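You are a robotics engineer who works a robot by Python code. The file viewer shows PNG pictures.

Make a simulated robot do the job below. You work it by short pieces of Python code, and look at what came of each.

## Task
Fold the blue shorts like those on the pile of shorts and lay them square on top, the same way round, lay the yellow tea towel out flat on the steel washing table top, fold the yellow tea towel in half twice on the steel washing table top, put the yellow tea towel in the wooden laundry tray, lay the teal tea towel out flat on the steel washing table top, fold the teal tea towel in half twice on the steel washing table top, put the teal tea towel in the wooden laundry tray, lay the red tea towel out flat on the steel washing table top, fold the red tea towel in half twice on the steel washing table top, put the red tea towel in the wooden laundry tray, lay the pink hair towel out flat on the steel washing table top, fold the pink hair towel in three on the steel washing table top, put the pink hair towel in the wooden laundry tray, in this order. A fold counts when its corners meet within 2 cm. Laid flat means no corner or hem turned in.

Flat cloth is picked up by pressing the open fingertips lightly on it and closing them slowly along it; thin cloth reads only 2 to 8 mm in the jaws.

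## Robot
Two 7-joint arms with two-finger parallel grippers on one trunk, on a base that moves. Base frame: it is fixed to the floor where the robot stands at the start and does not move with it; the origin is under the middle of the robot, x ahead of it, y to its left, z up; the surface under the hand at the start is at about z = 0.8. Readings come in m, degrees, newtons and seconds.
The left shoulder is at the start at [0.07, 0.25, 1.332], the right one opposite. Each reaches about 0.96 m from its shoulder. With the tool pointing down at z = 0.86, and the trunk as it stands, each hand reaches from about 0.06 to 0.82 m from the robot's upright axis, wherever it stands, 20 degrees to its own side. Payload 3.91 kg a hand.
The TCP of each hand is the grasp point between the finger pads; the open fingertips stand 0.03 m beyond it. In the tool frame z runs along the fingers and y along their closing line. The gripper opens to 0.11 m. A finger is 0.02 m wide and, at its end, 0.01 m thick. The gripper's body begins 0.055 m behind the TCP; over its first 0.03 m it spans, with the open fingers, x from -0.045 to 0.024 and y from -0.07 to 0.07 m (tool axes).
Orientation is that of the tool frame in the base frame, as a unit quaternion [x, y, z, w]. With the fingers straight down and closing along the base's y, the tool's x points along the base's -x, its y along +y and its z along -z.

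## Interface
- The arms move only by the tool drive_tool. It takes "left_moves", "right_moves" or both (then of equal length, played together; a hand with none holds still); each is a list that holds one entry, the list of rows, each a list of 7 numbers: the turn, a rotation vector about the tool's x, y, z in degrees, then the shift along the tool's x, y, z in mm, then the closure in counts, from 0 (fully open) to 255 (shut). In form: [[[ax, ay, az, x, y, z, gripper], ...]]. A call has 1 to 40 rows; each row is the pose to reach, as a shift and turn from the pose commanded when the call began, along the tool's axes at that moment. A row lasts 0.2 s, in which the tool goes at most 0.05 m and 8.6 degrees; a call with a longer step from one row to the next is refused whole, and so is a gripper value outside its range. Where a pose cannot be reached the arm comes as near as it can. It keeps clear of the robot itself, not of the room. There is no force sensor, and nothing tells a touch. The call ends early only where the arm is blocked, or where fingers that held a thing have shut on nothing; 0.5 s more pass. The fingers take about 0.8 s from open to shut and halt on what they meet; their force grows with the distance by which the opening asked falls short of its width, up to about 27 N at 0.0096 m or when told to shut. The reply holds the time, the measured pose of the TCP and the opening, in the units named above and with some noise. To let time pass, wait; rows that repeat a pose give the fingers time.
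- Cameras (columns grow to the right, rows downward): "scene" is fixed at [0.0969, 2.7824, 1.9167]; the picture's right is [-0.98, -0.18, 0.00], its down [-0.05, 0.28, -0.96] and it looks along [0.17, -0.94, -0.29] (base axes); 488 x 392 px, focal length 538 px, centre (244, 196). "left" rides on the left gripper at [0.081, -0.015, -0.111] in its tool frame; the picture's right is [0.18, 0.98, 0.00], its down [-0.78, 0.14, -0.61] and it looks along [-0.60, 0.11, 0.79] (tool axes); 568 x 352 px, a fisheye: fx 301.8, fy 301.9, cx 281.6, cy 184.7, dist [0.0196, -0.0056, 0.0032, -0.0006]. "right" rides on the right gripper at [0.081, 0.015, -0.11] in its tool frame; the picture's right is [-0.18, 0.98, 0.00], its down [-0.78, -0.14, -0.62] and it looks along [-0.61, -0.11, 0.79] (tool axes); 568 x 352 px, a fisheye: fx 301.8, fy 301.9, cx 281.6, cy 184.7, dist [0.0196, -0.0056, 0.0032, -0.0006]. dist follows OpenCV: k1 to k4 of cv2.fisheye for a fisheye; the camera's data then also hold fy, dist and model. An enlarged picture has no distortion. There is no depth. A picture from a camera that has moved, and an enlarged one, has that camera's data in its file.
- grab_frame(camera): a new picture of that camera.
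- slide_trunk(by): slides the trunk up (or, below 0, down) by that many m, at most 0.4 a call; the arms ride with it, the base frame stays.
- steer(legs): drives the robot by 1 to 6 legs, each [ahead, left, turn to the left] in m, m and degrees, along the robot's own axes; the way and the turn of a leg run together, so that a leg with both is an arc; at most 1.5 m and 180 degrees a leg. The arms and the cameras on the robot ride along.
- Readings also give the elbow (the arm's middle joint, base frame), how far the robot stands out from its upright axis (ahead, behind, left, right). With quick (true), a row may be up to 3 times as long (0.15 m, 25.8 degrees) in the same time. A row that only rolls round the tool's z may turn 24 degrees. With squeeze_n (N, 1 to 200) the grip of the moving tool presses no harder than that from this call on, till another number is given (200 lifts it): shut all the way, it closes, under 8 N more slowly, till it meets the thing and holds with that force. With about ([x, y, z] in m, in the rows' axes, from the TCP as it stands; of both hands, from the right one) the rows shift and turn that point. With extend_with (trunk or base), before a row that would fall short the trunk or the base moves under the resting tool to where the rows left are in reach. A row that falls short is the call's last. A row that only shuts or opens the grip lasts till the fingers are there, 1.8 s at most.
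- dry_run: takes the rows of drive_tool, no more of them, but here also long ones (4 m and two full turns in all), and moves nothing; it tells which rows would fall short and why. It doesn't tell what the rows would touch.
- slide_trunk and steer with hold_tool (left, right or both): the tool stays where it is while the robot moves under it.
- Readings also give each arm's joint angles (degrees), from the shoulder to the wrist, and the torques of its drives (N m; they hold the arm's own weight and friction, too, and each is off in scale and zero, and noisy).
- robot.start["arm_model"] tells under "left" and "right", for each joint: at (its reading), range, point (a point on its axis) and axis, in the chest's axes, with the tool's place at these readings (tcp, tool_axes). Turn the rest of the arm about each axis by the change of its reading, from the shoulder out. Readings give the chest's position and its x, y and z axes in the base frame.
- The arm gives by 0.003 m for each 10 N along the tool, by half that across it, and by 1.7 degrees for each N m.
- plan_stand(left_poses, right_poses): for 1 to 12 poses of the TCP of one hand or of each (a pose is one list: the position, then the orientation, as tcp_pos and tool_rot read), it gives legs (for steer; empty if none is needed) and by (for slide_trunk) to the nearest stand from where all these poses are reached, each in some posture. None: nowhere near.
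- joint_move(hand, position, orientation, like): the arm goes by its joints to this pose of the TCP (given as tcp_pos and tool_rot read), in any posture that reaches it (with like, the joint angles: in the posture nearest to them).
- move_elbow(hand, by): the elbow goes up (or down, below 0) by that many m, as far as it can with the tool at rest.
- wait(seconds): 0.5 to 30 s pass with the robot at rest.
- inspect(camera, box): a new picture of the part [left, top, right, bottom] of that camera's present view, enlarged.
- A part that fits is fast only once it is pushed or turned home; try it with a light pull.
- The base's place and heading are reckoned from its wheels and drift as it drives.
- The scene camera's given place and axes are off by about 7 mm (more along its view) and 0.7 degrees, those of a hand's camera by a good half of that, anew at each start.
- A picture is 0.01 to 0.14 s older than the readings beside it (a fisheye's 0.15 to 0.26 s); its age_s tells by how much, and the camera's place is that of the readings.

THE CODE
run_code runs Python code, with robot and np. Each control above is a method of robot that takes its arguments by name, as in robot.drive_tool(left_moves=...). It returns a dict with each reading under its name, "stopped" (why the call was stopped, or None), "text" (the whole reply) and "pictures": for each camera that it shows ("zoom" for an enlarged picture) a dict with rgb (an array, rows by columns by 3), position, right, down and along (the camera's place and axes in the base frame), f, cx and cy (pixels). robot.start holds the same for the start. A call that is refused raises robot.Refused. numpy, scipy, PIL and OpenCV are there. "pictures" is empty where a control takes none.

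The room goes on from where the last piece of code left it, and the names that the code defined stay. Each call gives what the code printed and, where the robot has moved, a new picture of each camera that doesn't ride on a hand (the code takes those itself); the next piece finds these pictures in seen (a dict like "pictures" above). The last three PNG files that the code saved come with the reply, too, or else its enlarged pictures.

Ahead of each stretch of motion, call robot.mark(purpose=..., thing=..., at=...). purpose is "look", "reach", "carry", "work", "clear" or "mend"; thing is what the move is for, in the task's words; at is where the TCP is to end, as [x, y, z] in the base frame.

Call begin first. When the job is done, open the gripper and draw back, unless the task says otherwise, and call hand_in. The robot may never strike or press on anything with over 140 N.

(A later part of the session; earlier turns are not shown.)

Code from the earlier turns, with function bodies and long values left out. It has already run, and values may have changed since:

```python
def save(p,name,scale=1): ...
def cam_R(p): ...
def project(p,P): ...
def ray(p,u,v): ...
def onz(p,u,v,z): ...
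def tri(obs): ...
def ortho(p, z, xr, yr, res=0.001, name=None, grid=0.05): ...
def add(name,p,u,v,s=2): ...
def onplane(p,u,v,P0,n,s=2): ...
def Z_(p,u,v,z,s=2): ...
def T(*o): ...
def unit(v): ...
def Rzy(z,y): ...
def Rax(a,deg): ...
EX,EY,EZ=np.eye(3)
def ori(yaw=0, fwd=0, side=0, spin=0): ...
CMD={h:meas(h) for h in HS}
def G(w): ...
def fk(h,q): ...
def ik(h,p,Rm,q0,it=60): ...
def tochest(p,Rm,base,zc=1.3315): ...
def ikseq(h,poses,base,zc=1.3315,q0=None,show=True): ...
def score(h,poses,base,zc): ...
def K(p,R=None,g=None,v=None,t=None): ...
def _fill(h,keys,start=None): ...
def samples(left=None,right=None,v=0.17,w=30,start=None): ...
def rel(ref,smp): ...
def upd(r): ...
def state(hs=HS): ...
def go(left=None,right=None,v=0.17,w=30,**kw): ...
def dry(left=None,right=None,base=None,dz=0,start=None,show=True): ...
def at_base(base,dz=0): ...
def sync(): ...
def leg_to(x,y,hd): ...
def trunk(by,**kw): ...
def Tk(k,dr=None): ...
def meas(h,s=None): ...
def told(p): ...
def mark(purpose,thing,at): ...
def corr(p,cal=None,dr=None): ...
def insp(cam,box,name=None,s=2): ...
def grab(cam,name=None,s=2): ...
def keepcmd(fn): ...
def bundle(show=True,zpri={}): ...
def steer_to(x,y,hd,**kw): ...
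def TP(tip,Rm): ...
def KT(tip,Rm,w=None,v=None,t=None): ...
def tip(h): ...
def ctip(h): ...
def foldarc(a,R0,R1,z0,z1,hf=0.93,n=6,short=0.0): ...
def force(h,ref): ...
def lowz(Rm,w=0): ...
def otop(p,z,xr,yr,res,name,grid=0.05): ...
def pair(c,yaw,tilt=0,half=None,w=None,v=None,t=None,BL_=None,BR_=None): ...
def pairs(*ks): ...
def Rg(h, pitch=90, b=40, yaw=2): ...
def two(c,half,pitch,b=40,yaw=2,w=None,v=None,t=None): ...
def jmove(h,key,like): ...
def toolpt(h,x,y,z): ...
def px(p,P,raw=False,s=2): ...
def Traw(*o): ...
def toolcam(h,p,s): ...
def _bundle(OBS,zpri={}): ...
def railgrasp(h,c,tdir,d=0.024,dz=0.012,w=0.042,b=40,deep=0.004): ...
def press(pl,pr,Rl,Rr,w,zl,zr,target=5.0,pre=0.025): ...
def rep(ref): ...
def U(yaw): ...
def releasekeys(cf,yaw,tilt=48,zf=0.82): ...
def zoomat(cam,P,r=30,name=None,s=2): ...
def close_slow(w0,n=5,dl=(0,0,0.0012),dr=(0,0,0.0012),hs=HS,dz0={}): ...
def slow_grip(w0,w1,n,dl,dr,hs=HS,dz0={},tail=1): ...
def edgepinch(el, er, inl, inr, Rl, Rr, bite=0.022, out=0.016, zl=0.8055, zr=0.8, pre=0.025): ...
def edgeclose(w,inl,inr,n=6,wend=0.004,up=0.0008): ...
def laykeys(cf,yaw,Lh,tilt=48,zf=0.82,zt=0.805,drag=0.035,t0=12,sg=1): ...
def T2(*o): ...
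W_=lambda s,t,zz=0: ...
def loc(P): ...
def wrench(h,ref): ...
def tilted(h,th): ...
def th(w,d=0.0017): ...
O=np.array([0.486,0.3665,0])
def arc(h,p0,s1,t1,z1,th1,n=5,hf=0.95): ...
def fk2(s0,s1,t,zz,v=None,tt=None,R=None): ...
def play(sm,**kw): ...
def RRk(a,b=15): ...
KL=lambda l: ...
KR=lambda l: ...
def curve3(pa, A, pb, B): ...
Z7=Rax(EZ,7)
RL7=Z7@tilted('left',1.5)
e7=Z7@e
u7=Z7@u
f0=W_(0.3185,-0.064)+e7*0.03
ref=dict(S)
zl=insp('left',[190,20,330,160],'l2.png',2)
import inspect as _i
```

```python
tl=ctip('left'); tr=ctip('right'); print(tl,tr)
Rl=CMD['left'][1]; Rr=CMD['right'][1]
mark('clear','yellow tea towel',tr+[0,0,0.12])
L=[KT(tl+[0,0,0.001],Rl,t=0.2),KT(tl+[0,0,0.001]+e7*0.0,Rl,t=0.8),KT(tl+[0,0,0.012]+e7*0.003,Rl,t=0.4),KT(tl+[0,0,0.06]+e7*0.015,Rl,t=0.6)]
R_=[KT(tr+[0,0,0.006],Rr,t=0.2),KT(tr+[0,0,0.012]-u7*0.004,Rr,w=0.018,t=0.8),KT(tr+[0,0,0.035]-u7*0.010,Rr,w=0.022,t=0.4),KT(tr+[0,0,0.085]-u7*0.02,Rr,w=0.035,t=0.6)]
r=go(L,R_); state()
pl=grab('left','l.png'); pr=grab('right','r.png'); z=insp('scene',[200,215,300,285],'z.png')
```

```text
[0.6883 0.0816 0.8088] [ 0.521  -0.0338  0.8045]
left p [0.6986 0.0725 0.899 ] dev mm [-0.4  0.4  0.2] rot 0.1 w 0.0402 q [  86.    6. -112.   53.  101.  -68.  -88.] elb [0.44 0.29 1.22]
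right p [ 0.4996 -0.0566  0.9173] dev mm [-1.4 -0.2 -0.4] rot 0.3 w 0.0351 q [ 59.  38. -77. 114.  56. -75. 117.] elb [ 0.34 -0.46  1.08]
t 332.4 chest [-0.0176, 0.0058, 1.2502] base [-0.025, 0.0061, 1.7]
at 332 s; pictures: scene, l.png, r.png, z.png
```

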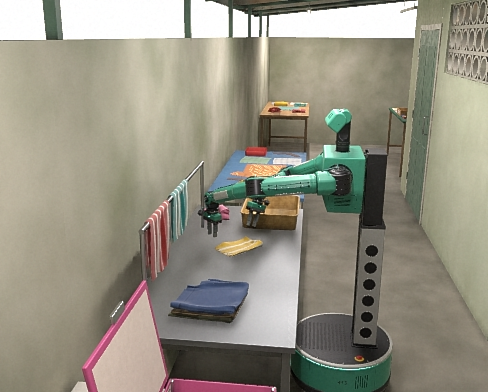

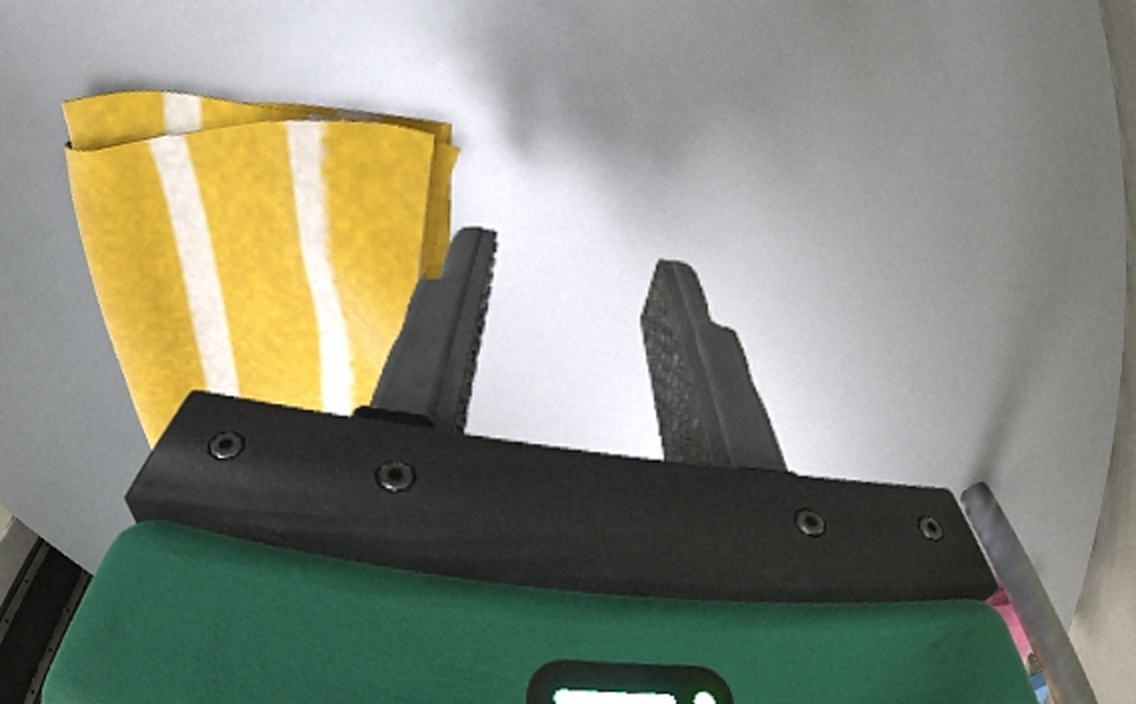

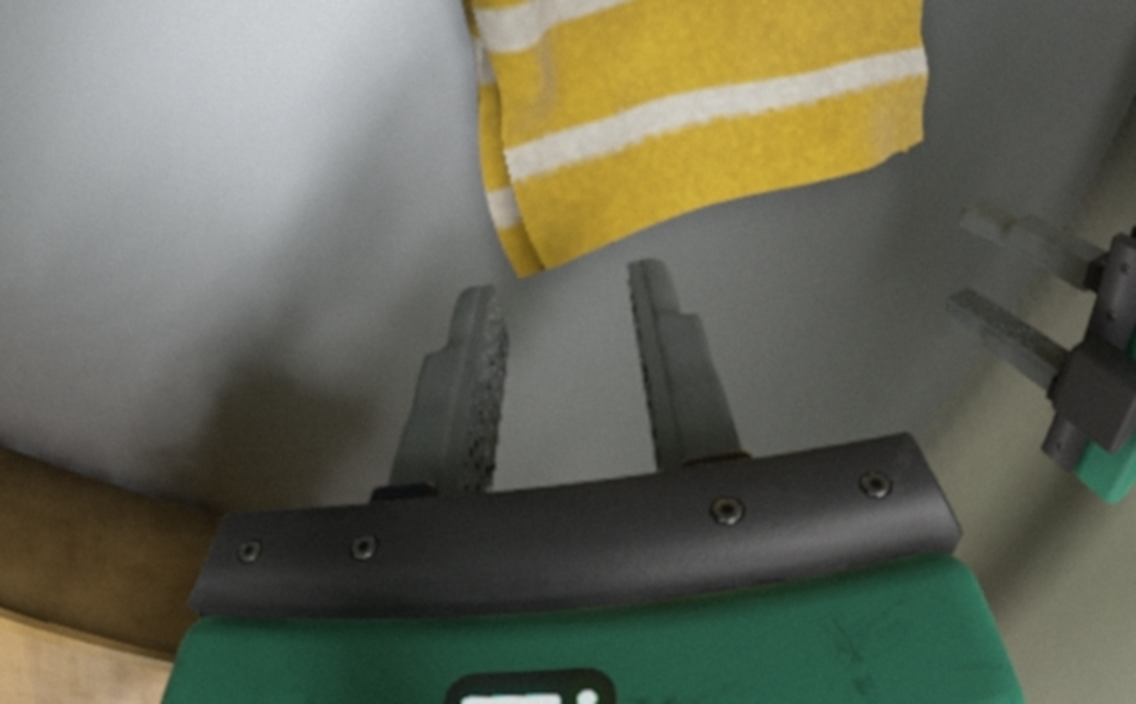

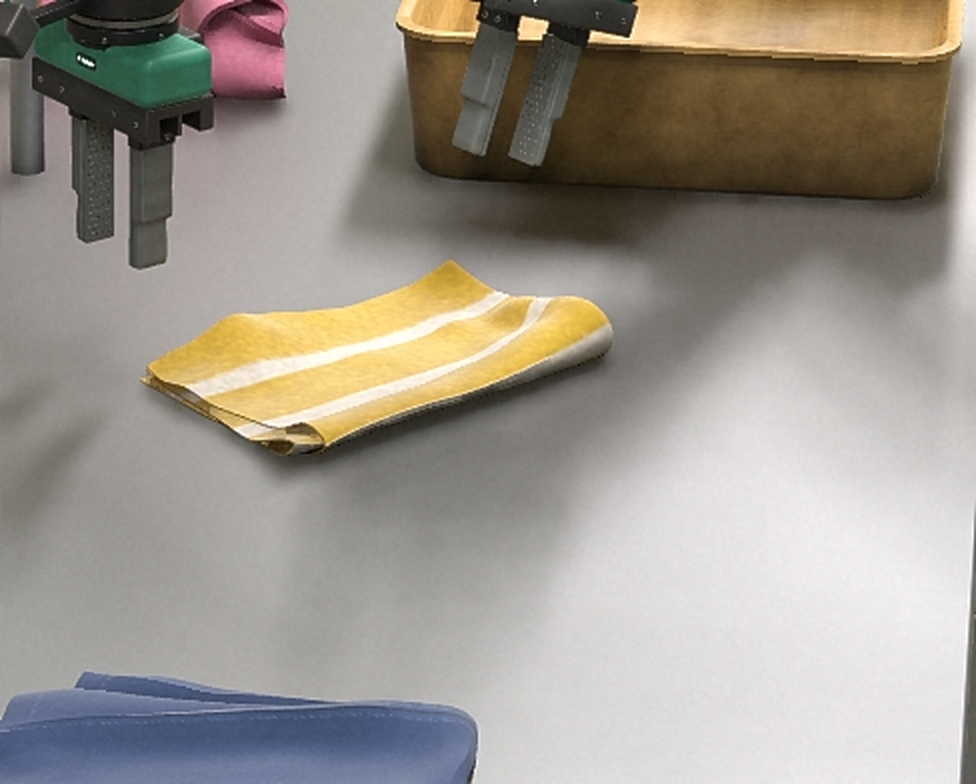

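```python
zl=insp('left',[190,40,260,110],'zl.png'); zr=insp('right',[220,70,320,160],'zr.png'); zs=insp('scene',[212,246,237,261],'zs.png')
print(zl['rgb'].shape,zr['rgb'].shape,zs['rgb'].shape)
```

```text
(568, 568, 3) (568, 568, 3) (392, 488, 3)
at 332 s; pictures: zl.png, zr.png, zs.png
```

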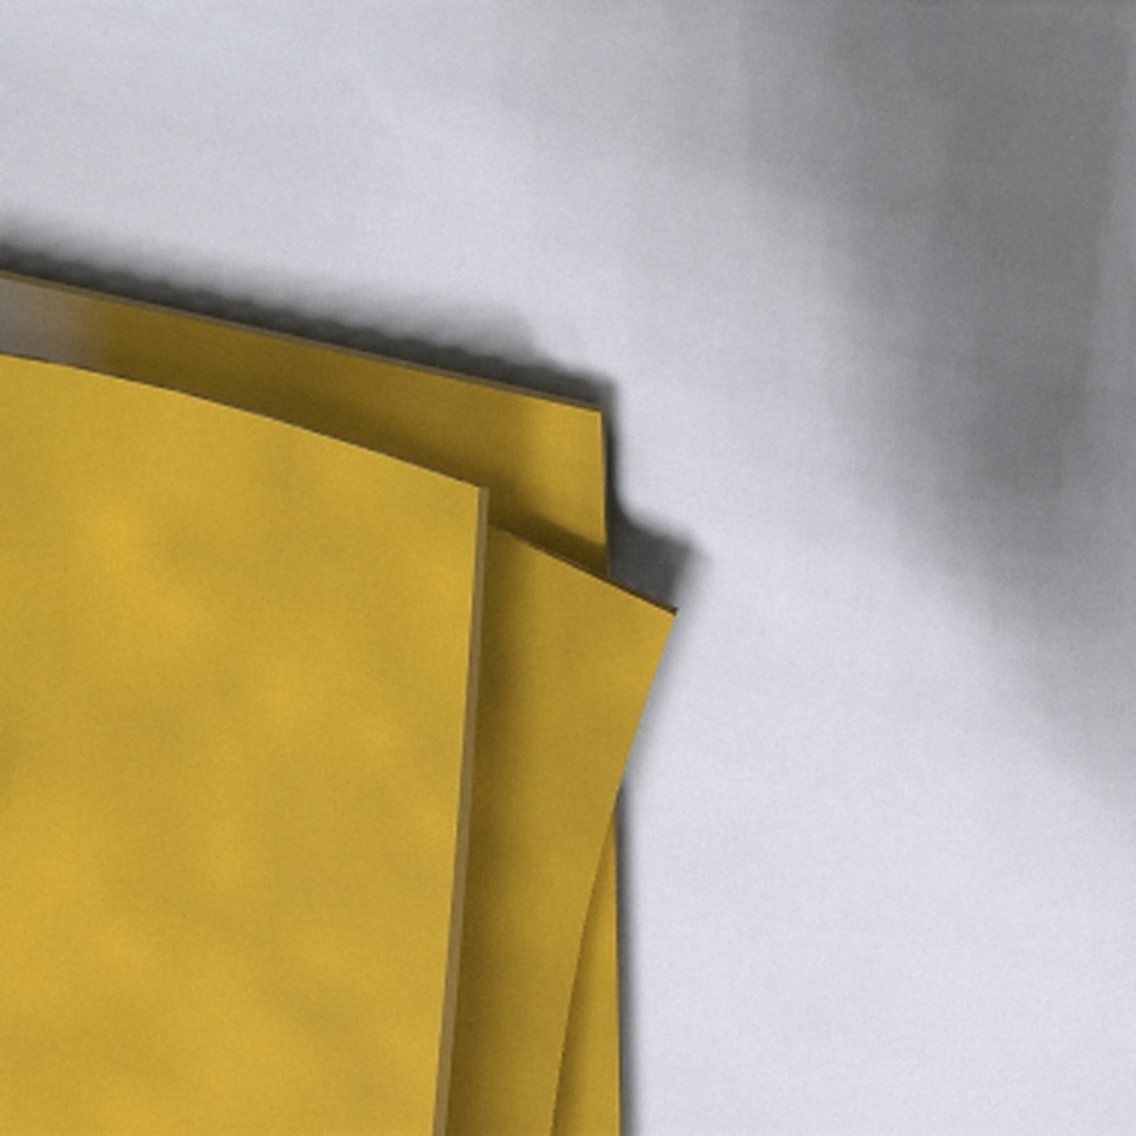

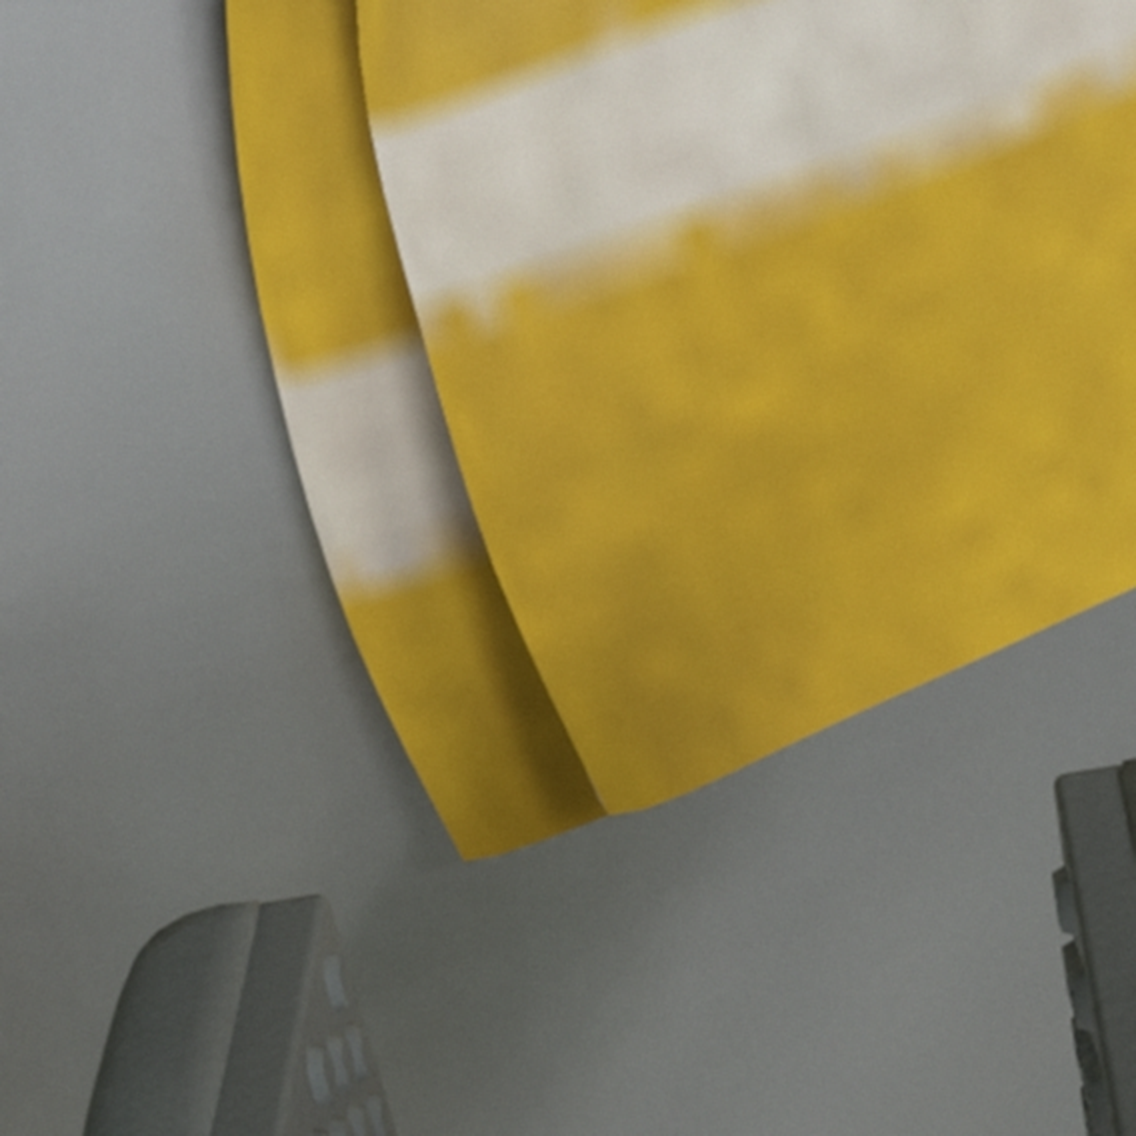

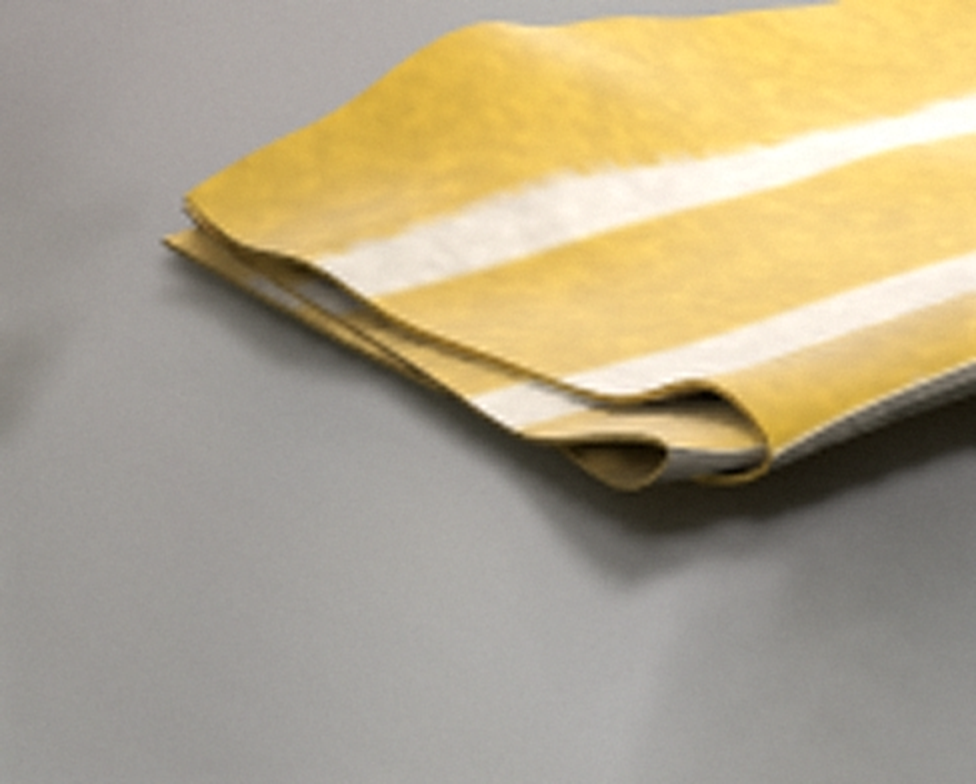

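```python
for n,(a,b,zz) in dict(TR=(600,410,0.808),Bp=(487,490,0.816),Tp=(677,610,0.811)).items():
    P=Z_(zl,a,b,zz); print(n,np.round(P,4),np.round(loc(P),4))
for n,(a,b,zz) in dict(innerfold=(65,100,0.815),outerfold=(67,147,0.815)).items():
    P=Z_(pl,a,b,zz); print(n,np.round(P,4),np.round(loc(P),4))
for n,(a,b,zz) in dict(low=(465,858,0.803),top=(608,812,0.812)).items():
    P=Z_(zr,a,b,zz); print(n,np.round(P,4),np.round(loc(P),4))
print(T((zl,600,410),(zs,165,240)))
print(T((zl,487,490),(zs,187,198)))
print(T((zl,677,610),(zs,183,210)))
```

```text
TR [0.6784 0.1127 0.808 ] [ 0.3176 -0.024   0.808 ]
Bp [0.6742 0.1138 0.816 ] [ 0.3139 -0.0265  0.816 ]
Tp [0.6767 0.1042 0.811 ] [ 0.3229 -0.031   0.811 ]
innerfold [0.5681 0.2186 0.815 ] [ 0.1652 -0.0365  0.815 ]
outerfold [0.5536 0.2059 0.815 ] [ 0.1651 -0.0558  0.815 ]
low [ 0.5342 -0.0682  0.803 ] [ 0.3576 -0.2519  0.803 ]
top [ 0.5374 -0.0577  0.812 ] [ 0.3518 -0.2425  0.812 ]
(array([0.6819, 0.114 , 0.8079]), [0.0035, 0.0035])
(array([0.6777, 0.1151, 0.8163]), [0.0035, 0.0035])
(array([0.6803, 0.1055, 0.8102]), [0.0038, 0.0038])
at 332 s; pictures: none, as the robot has not moved
```

```python
zr2=insp('right',[410,40,490,110],'zr2.png'); zs2=insp('scene',[236,232,266,252],'zs2.png')
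print(T((pl,65,100),(zs,668,462)), T((pl,67,147),(zs,768,450)))
print(np.round(pl['position'],3),np.round(pr['position'],3))
otop(pr,0.806,(0.40,0.76),(-0.12,0.26),0.0004,'o.png')
```

```text
(array([0.5757, 0.2179, 0.8184]), [0.0039, 0.0039]) (array([0.561, 0.206, 0.817]), [0.0044, 0.0044])
[0.75  0.137 1.009] [ 0.435 -0.026  1.025]
at 332 s; pictures: zr2.png, zs2.png, o.png
```

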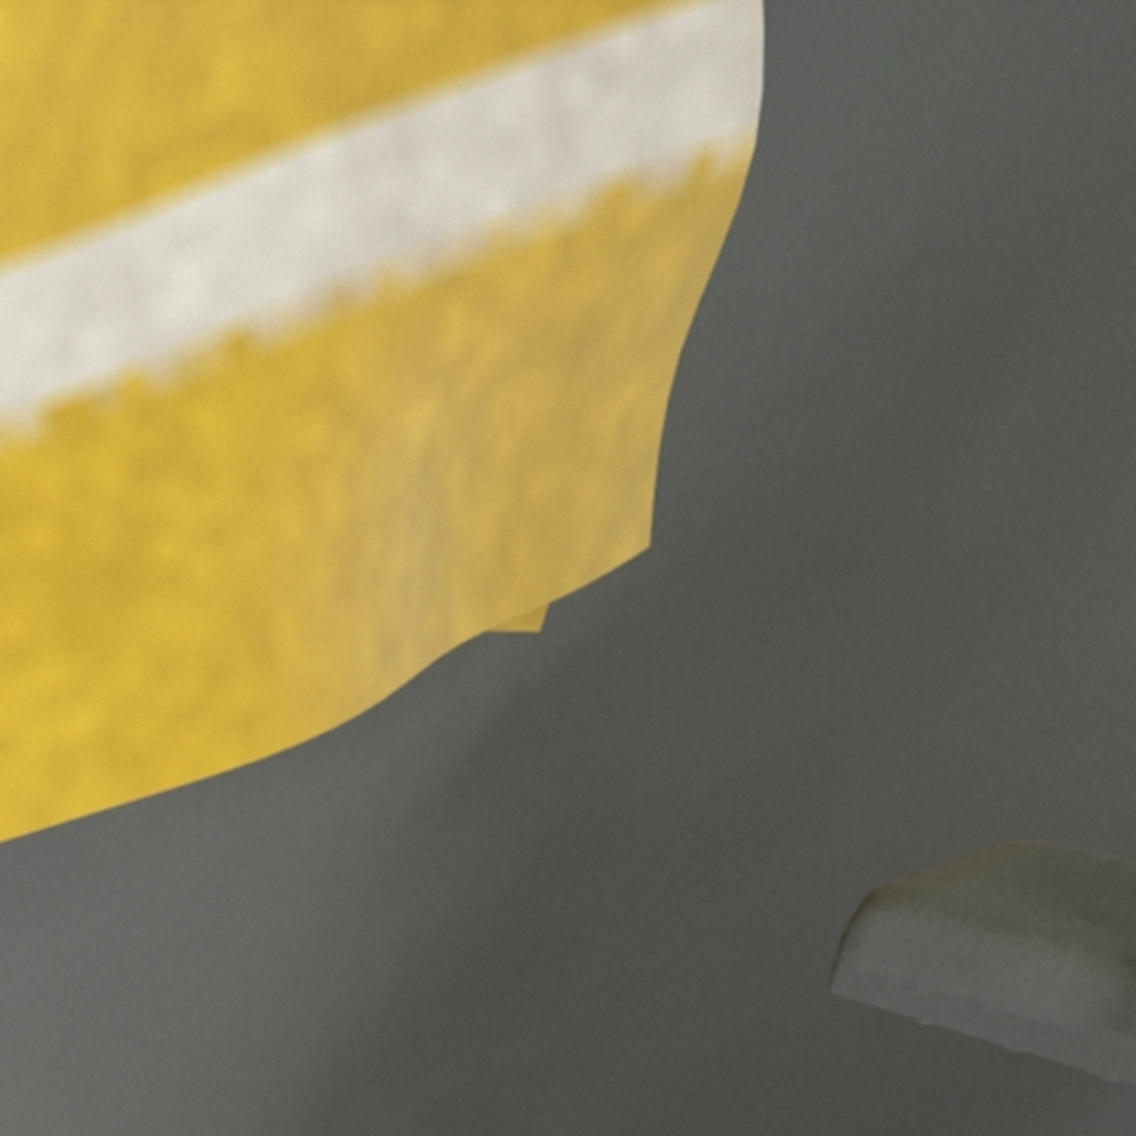

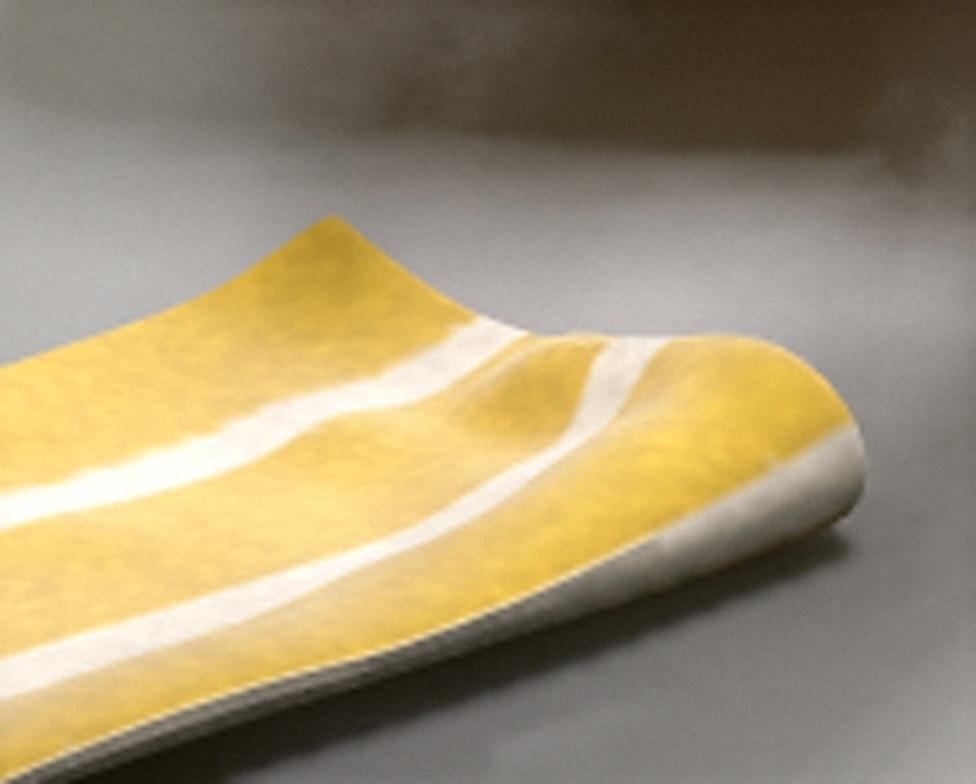

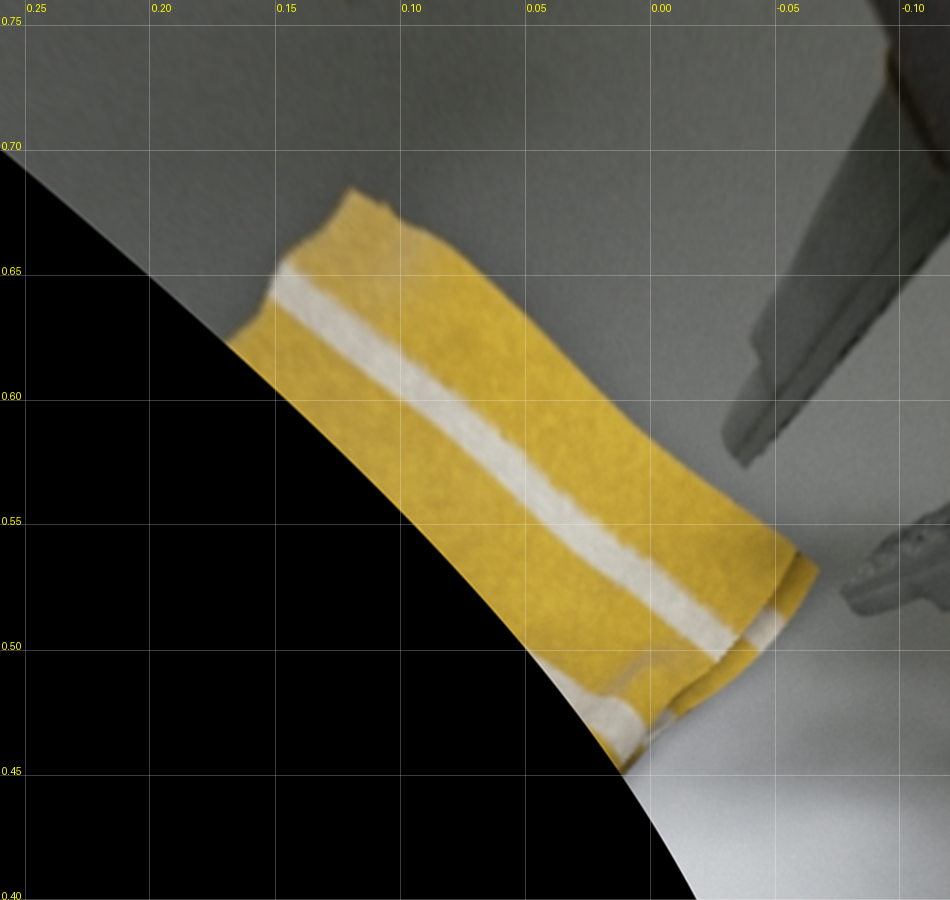

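```python
print('top closed',T((zr,608,812),(zs2,333,215)))
print('Bp',T((zr2,650,547),(zs,187,198)), T((zr2,650,547),(zl,487,490)))
print('Tp',T((zr2,541,632),(zl,677,610)))
for zz in (0.803,0.807,0.811): print(Z_(zr,465,858,zz))
print(Z_(zr2,541,632,0.806))
```

```text
top closed (array([ 0.5348, -0.0563,  0.8212]), [0.0021, 0.0021])
Bp (array([0.6796, 0.1159, 0.8135]), [0.002, 0.002]) (array([0.674 , 0.1139, 0.8157]), [0.0001, 0.0001])
Tp (array([0.6764, 0.1041, 0.81  ]), [0.0001, 0.0001])
[ 0.5342 -0.0682  0.803 ]
[ 0.5322 -0.0673  0.807 ]
[ 0.5301 -0.0664  0.811 ]
[0.681  0.1064 0.806 ]
at 332 s; pictures: none, as the robot has not moved
```

```python
def loc7(P):
    d=np.array(P,float)-np.array([O[0],O[1],0]); return np.array([d@e7,d@u7,P[2]])
def W7(s,t,z): return np.array([O[0],O[1],0])+s*e7+t*u7+np.array([0,0,z])
print(e7,u7)
for (a,b) in [(67,147),(80,220),(95,290),(120,370),(150,445)]:
    print(np.round(loc7(Z_(pl,a,b,0.822)),4))
for zz in (0.812,0.818,0.824): print('near',np.round(loc7(Z_(zs2,865,465,zz)),4))
print('low closed',loc7([0.532,-0.067,0.807]),'TR',loc7([0.6784,0.1127,0.808]))
Rl0=Z7@tilted('left',0); Rr0=Z7@tilted('right',0)
print(type(Rl0)); print(np.round(Rl0,2)); print(np.round(Rr0,2))
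L=[KT(W7(0.235,-0.09,0.875),Rl0,w=0.05),KT(W7(0.165,-0.105,0.86),Rl0,w=0.05)]
R_=[KT(W7(0.25,-0.27,0.88),CMD['right'][1],w=0.05),KT(W7(0.165,-0.262,0.86),Rr0,w=0.05)]
r=dry(L,R_); print(r['text'][:600])
print(robot.start['arm_model']['right'].keys() if isinstance(robot.start['arm_model']['right'],dict) else robot.start['arm_model']['right'])
```

```text
[ 0.749  -0.6626  0.    ] [0.6626 0.749  0.    ]
[ 0.1635 -0.073   0.822 ]
[ 0.1634 -0.1038  0.822 ]
[ 0.1625 -0.1366  0.822 ]
[ 0.1635 -0.1797  0.822 ]
[ 0.1659 -0.2282  0.822 ]
near [ 0.1868 -0.2937  0.812 ]
near [ 0.1755 -0.2837  0.818 ]
near [ 0.1642 -0.2737  0.824 ]
low closed [ 0.3217 -0.2942  0.807 ] TR [ 0.3123 -0.0626  0.808 ]
<class 'numpy.ndarray'>
[[ 0.66  0.75  0.  ]
 [ 0.75 -0.66  0.  ]
 [ 0.    0.   -1.  ]]
[[-0.66 -0.75  0.  ]
 [-0.75  0.66  0.  ]
 [ 0.    0.   -1.  ]]
19 rows: every row is in reach
every row is in reach
dict_keys(['at', 'range', 'point', 'axis', 'slides', 'tcp', 'tool_axes'])
at 332 s; pictures: scene
```

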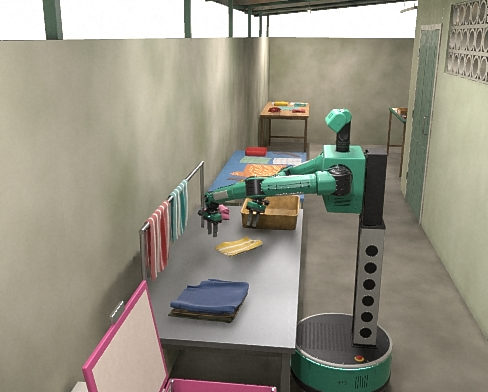

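```python
BL0=np.array([[0,1,0],[1,0,0],[0,0,-1.]]); BR0=np.array([[0,-1,0],[-1,0,0],[0,0,-1.]])
def SR(h,yaw,lean=0): return Rax(EZ,yaw)@Rax(np.array([0,1.,0]),-lean)@(BL0 if h=='left' else BR0)
print(np.allclose(SR('left',-41.5),Rl0,atol=1e-3),np.allclose(SR('right',-41.5),Rr0,atol=1e-3))
DZR=-0.005
def sp(c,yaw,lean,half,w=None,v=None,t=None,dzr=DZR):
    c=np.array(c,float); d=U(yaw+90)*half
    return (KT(c+d,SR('left',yaw,lean),w=w,v=v,t=t),KT(c-d+[0,0,dzr],SR('right',yaw,lean),w=w,v=v,t=t))
def sps(*ks): return [k[0] for k in ks],[k[1] for k in ks]
HF=0.079
c0=W7(0.19,-0.1835,0.81); print(c0)
ks=[sp(c0+[0,0,0.05],-41.5,0,HF),sp(c0,-41.5,0,HF),sp(c0+[0.03,-0.03,0.15],-41.5,0,HF),sp([0.50,-0.05,1.07],-20,0,HF),sp([0.50,-0.25,1.07],-5,0,HF),sp([0.56,-0.44,1.07],2,10,HF),sp([0.56,-0.44,0.96],2,20,HF),sp([0.44,-0.44,0.825],2,38,HF)]
r=dry(*sps(*ks)); print(r['text'][:900])
for b in [(-0.025,-0.25,0),(-0.025,-0.2,-10),(-0.025,-0.3,0)]:
    try:
        st=at_base(b)
    except Exception as ex: print(ex)
print(st)
```

```text
True True
[0.5067 0.1032 0.81  ]
48 rows: left hand would fall short: row 30, 31, 32, 33, 34, 35, 36, 37, 38, 39, 40 (row 30: joint 2 at its end (1 is at the shoulder); short by 0.035 m and 2.0 degrees; no clear posture reaches the last pose from here; it does with the base 0.0 m ahead and -0.2 to the left; with extend_with the robot looks for a place from which the rows are in reach)
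left hand would fall short: row 30, 31, 32, 33, 34, 35, 36, 37, 38, 39, 40 (row 30: joint 2 at its end (1 is at the shoulder); short by 0.035 m and 2.0 degrees; no clear posture reaches the last pose from here; it does with the base 0.0 m ahead and -0.2 to the left; with extend_with the robot looks for a place from which the rows are in reach)
{'left': (array([ 0.7006, -0.2555,  0.8988]), array([[ 0.6845,  0.7287,  0.0191],
       [ 0.729 , -0.6843, -0.0179],
       [-0.    ,  0.0262, -0.9997]]), np.float64(162.27272727272728)), 'right': (array([ 0.4989, -0.3781,  0.9177]), array([[-0.729 ,  0.6433,  0.2341],
       [ 0.6845,  0.685 ,  0.2493],
       [-0.    ,  0.342 , -0.9397]]), np.float64(173.86363636363635))}
at 332 s; pictures: scene
```

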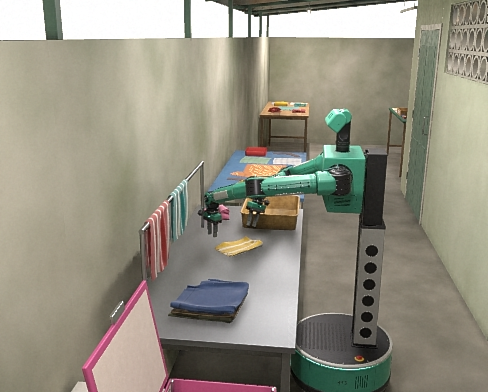

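```python
YW=-41.5
mark('reach','yellow tea towel',W7(0.165,-0.105,0.84))
L=[KT(W7(0.168,-0.105,0.858),SR('left',YW,3),w=0.048)]
R_=[KT(W7(0.168,-0.262,0.858),SR('right',YW,3),w=0.048)]
r=go(L,R_,w=40); state()
pl=grab('left','l.png'); pr=grab('right','r.png'); z=insp('scene',[200,215,300,285],'z.png')
```

```text
left p [0.5404 0.1778 0.8875] dev mm [-0.6  0.2 -0.5] rot 0.3 w 0.046 q [  94.   31. -121.   98.   88.  -58.  -66.] elb [0.38 0.46 1.26]
right p [0.4359 0.0607 0.8872] dev mm [-1.2  0.7 -0.8] rot 0.1 w 0.048 q [ 72.  14. -96. 102.  68. -86.  44.] elb [ 0.43 -0.31  1.13]
t 336.0 chest [-0.018, 0.0075, 1.2494] base [-0.025, 0.0061, 1.7]
at 336 s; pictures: scene, l.png, r.png, z.png
```

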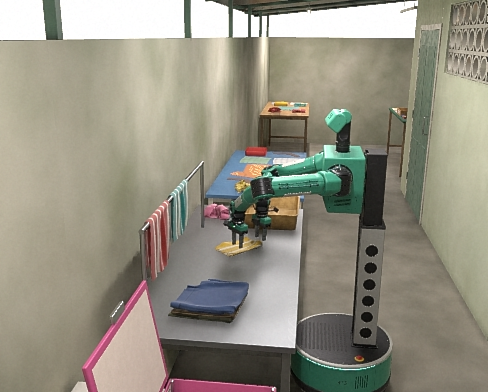

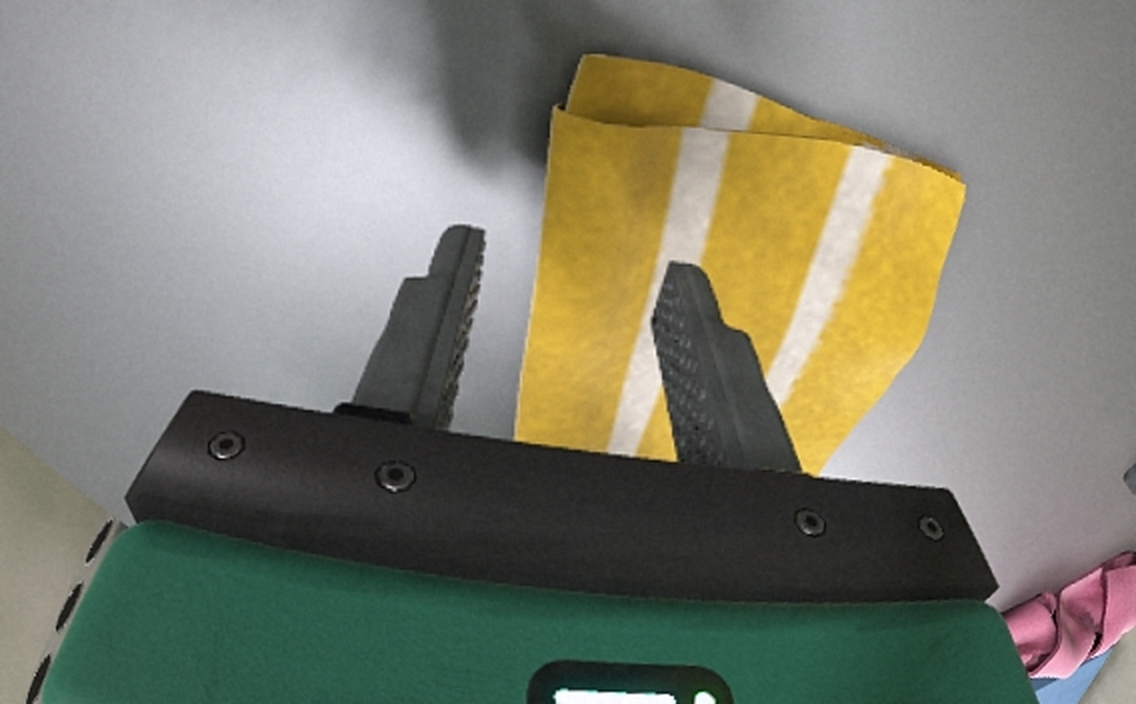

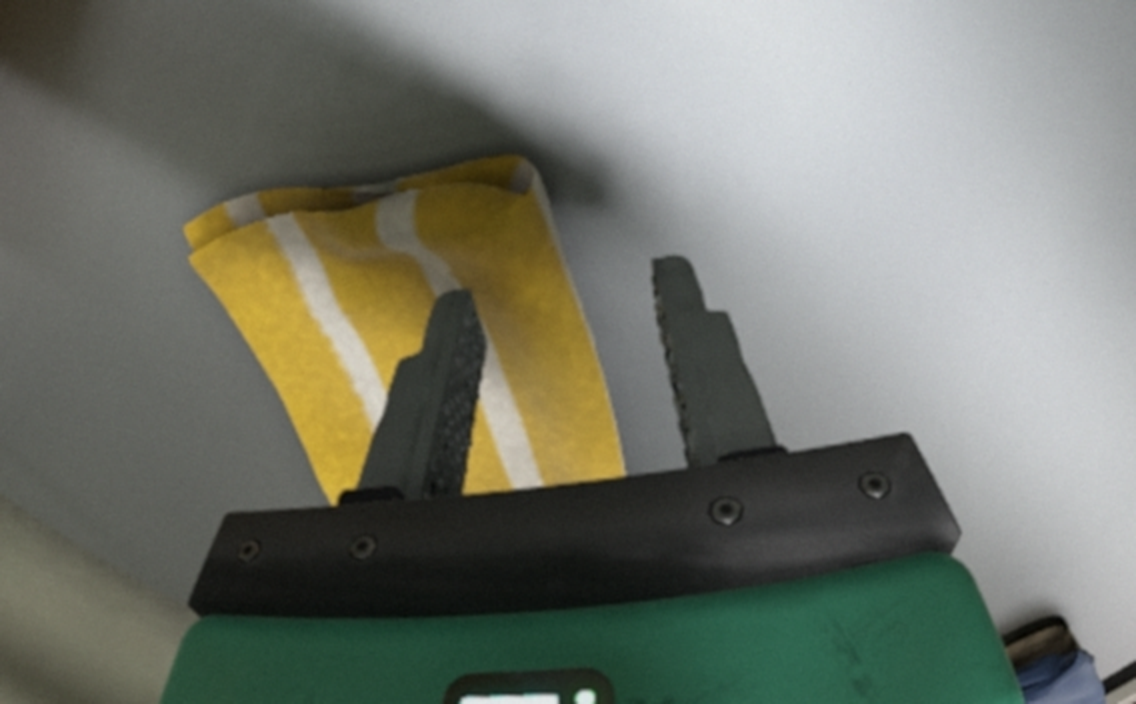

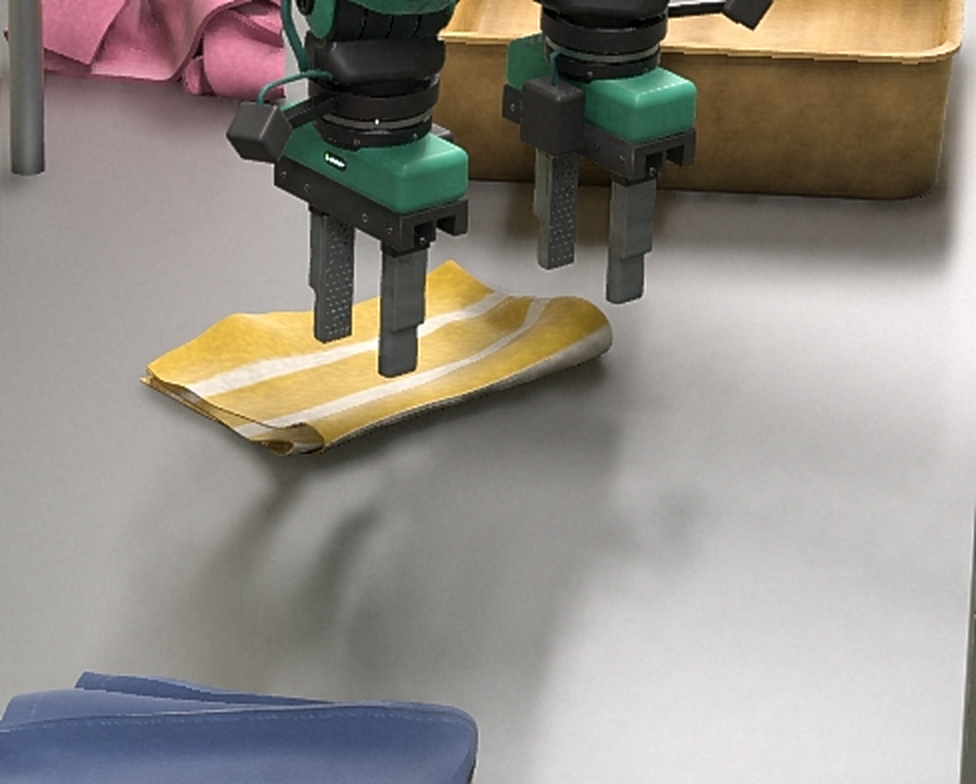

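```python
for (a,b) in [(552,110),(540,230),(515,440),(583,57)]: print('L',np.round(loc7(Z_(pl,a,b,0.815)),4))
for (a,b) in [(530,160),(550,210),(585,320),(625,470),(450,185)]: print('R',np.round(loc7(Z_(pr,a,b,0.815)),4))
print(np.round(loc7(pl['position']),3),np.round(loc7(pr['position']),3))
ref=rep if False else None
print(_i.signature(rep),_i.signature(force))
```

```text
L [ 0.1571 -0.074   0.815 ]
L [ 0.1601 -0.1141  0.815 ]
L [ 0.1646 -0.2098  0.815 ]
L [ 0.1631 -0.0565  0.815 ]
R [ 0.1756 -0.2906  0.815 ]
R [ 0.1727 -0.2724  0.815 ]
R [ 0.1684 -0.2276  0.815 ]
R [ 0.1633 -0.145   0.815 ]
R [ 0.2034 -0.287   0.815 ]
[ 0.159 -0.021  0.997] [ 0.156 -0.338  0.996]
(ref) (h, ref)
at 336 s; pictures: none, as the robot has not moved
```

```python
def spinepinch(h,Pin,yaw,zi,w0=0.046,lean=3,n=6):
    # Pin: xy of inner pad face; zi: commanded height of the inner fingertip
    Rm=SR(h,yaw,lean); d=U(yaw); P=np.array([Pin[0],Pin[1],0.]); sn=np.sin(np.radians(lean))
    f=lambda w,dz=0: P-d*w/2+[0,0,zi-(w/2+0.005)*sn+dz]
    ks=[KT(f(w0,0.022),Rm,w=w0,t=0.4),KT(f(w0,0.006),Rm,w=w0,t=0.4),KT(f(w0),Rm,w=w0,t=0.4)]
    cl=[KT(f(w),Rm,w=w,t=0.2) for w in np.linspace(w0,0.008,n+1)[1:]]
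    cl+=[KT(f(0.005,0.0007),Rm,w=0.0,t=0.2),KT(f(0.005,0.0015),Rm,w=0.0,t=0.4)]
    return ks,cl
kl,cl=spinepinch('left',W7(0.189,-0.103,0),YW,0.8075)
kr,cr=spinepinch('right',W7(0.200,-0.259,0),YW,0.8025,w0=0.048)
mark('reach','yellow tea towel',W7(0.18,-0.103,0.838))
r=go(kl,kr); state()
pl=grab('left','l.png'); pr=grab('right','r.png'); z=insp('scene',[205,222,275,280],'z.png')
```

```text
left p [0.5407 0.1801 0.8377] dev mm [-0.2 -0.3  1.7] rot 0.4 w 0.046 q [  88.   29. -122.   94.   84.  -54.  -66.] elb [0.39 0.45 1.23]
right p [0.4431 0.0574 0.832 ] dev mm [-1.9  0.5  1.1] rot 0.3 w 0.048 q [ 68.  14. -99.  97.  64. -82.  42.] elb [ 0.42 -0.3   1.1 ]
t 337.6 chest [-0.0188, 0.0073, 1.2494] base [-0.025, 0.0061, 1.7]
at 338 s; pictures: scene, l.png, r.png, z.png
```

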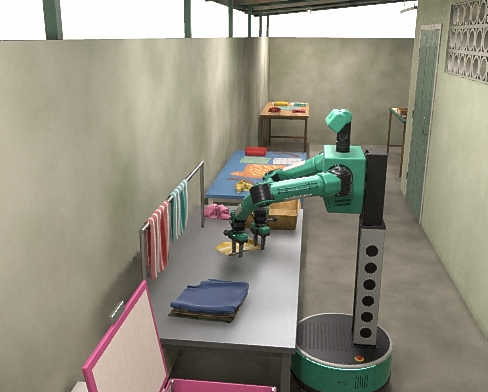

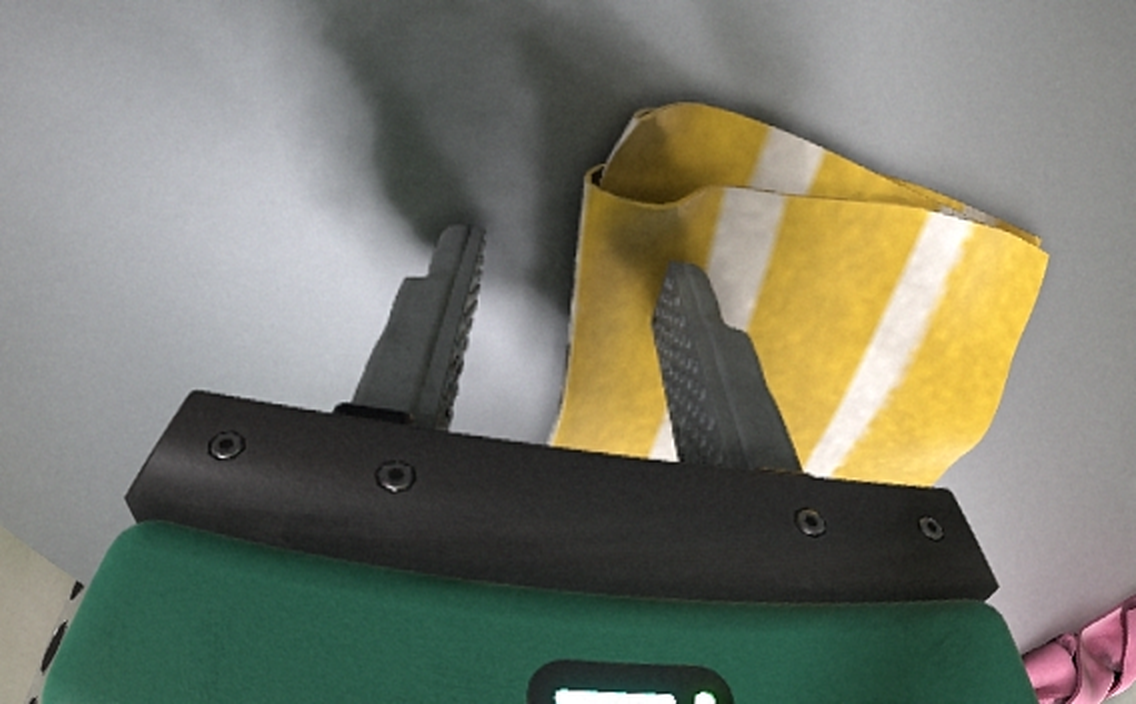

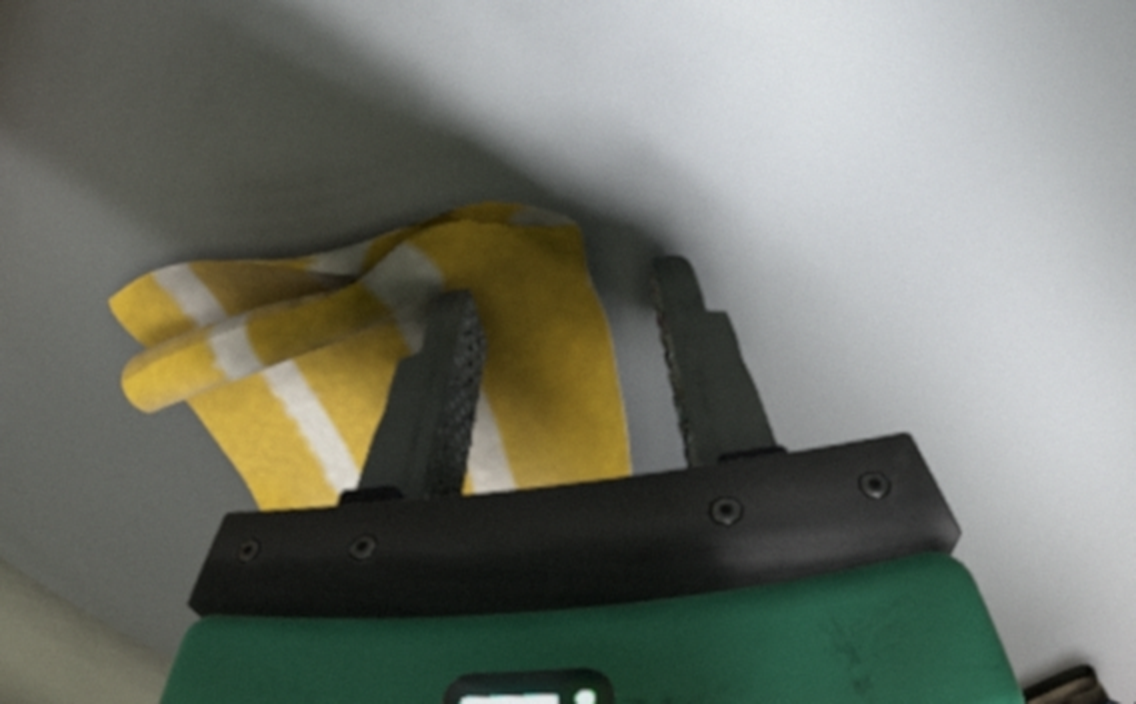

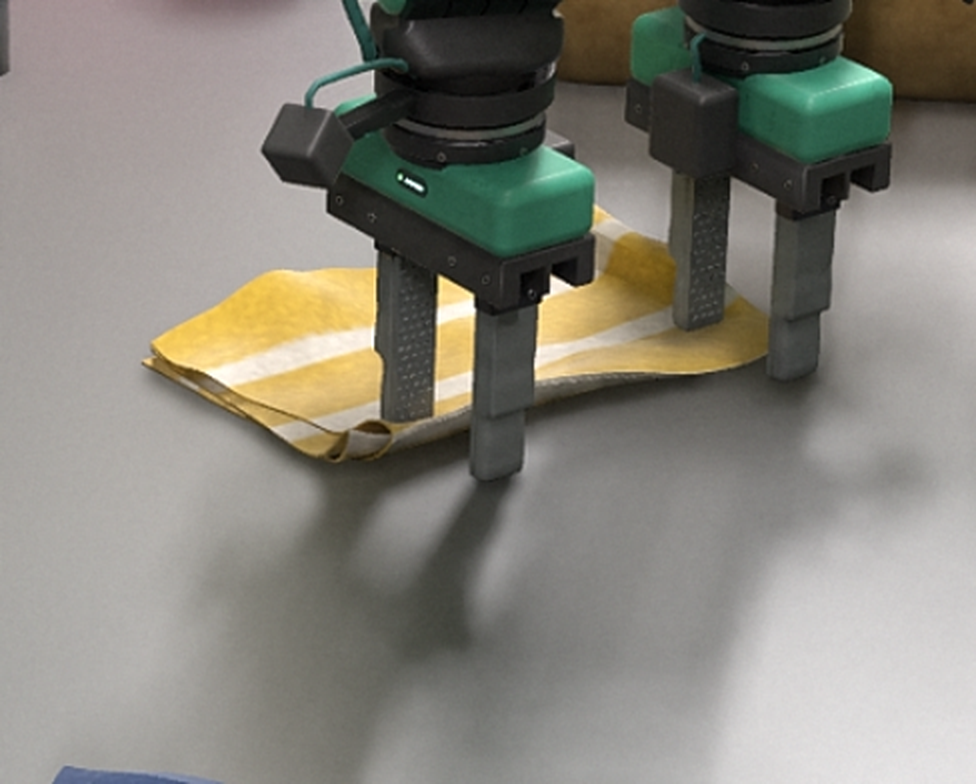

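```python
zr=insp('right',[40,70,340,270],'zr.png'); zs=insp('scene',[240,228,270,252],'zs.png'); zs3=insp('scene',[222,246,244,260],'zs3.png')
print(T((pr,215,330),(z,598,218)),loc7(T((pr,215,330),(z,598,218))[0]))
```

```text
(array([ 0.517 , -0.0263,  0.8195]), [0.0062, 0.0062]) [ 0.2835 -0.2736  0.8195]
at 338 s; pictures: zr.png, zs.png, zs3.png
```

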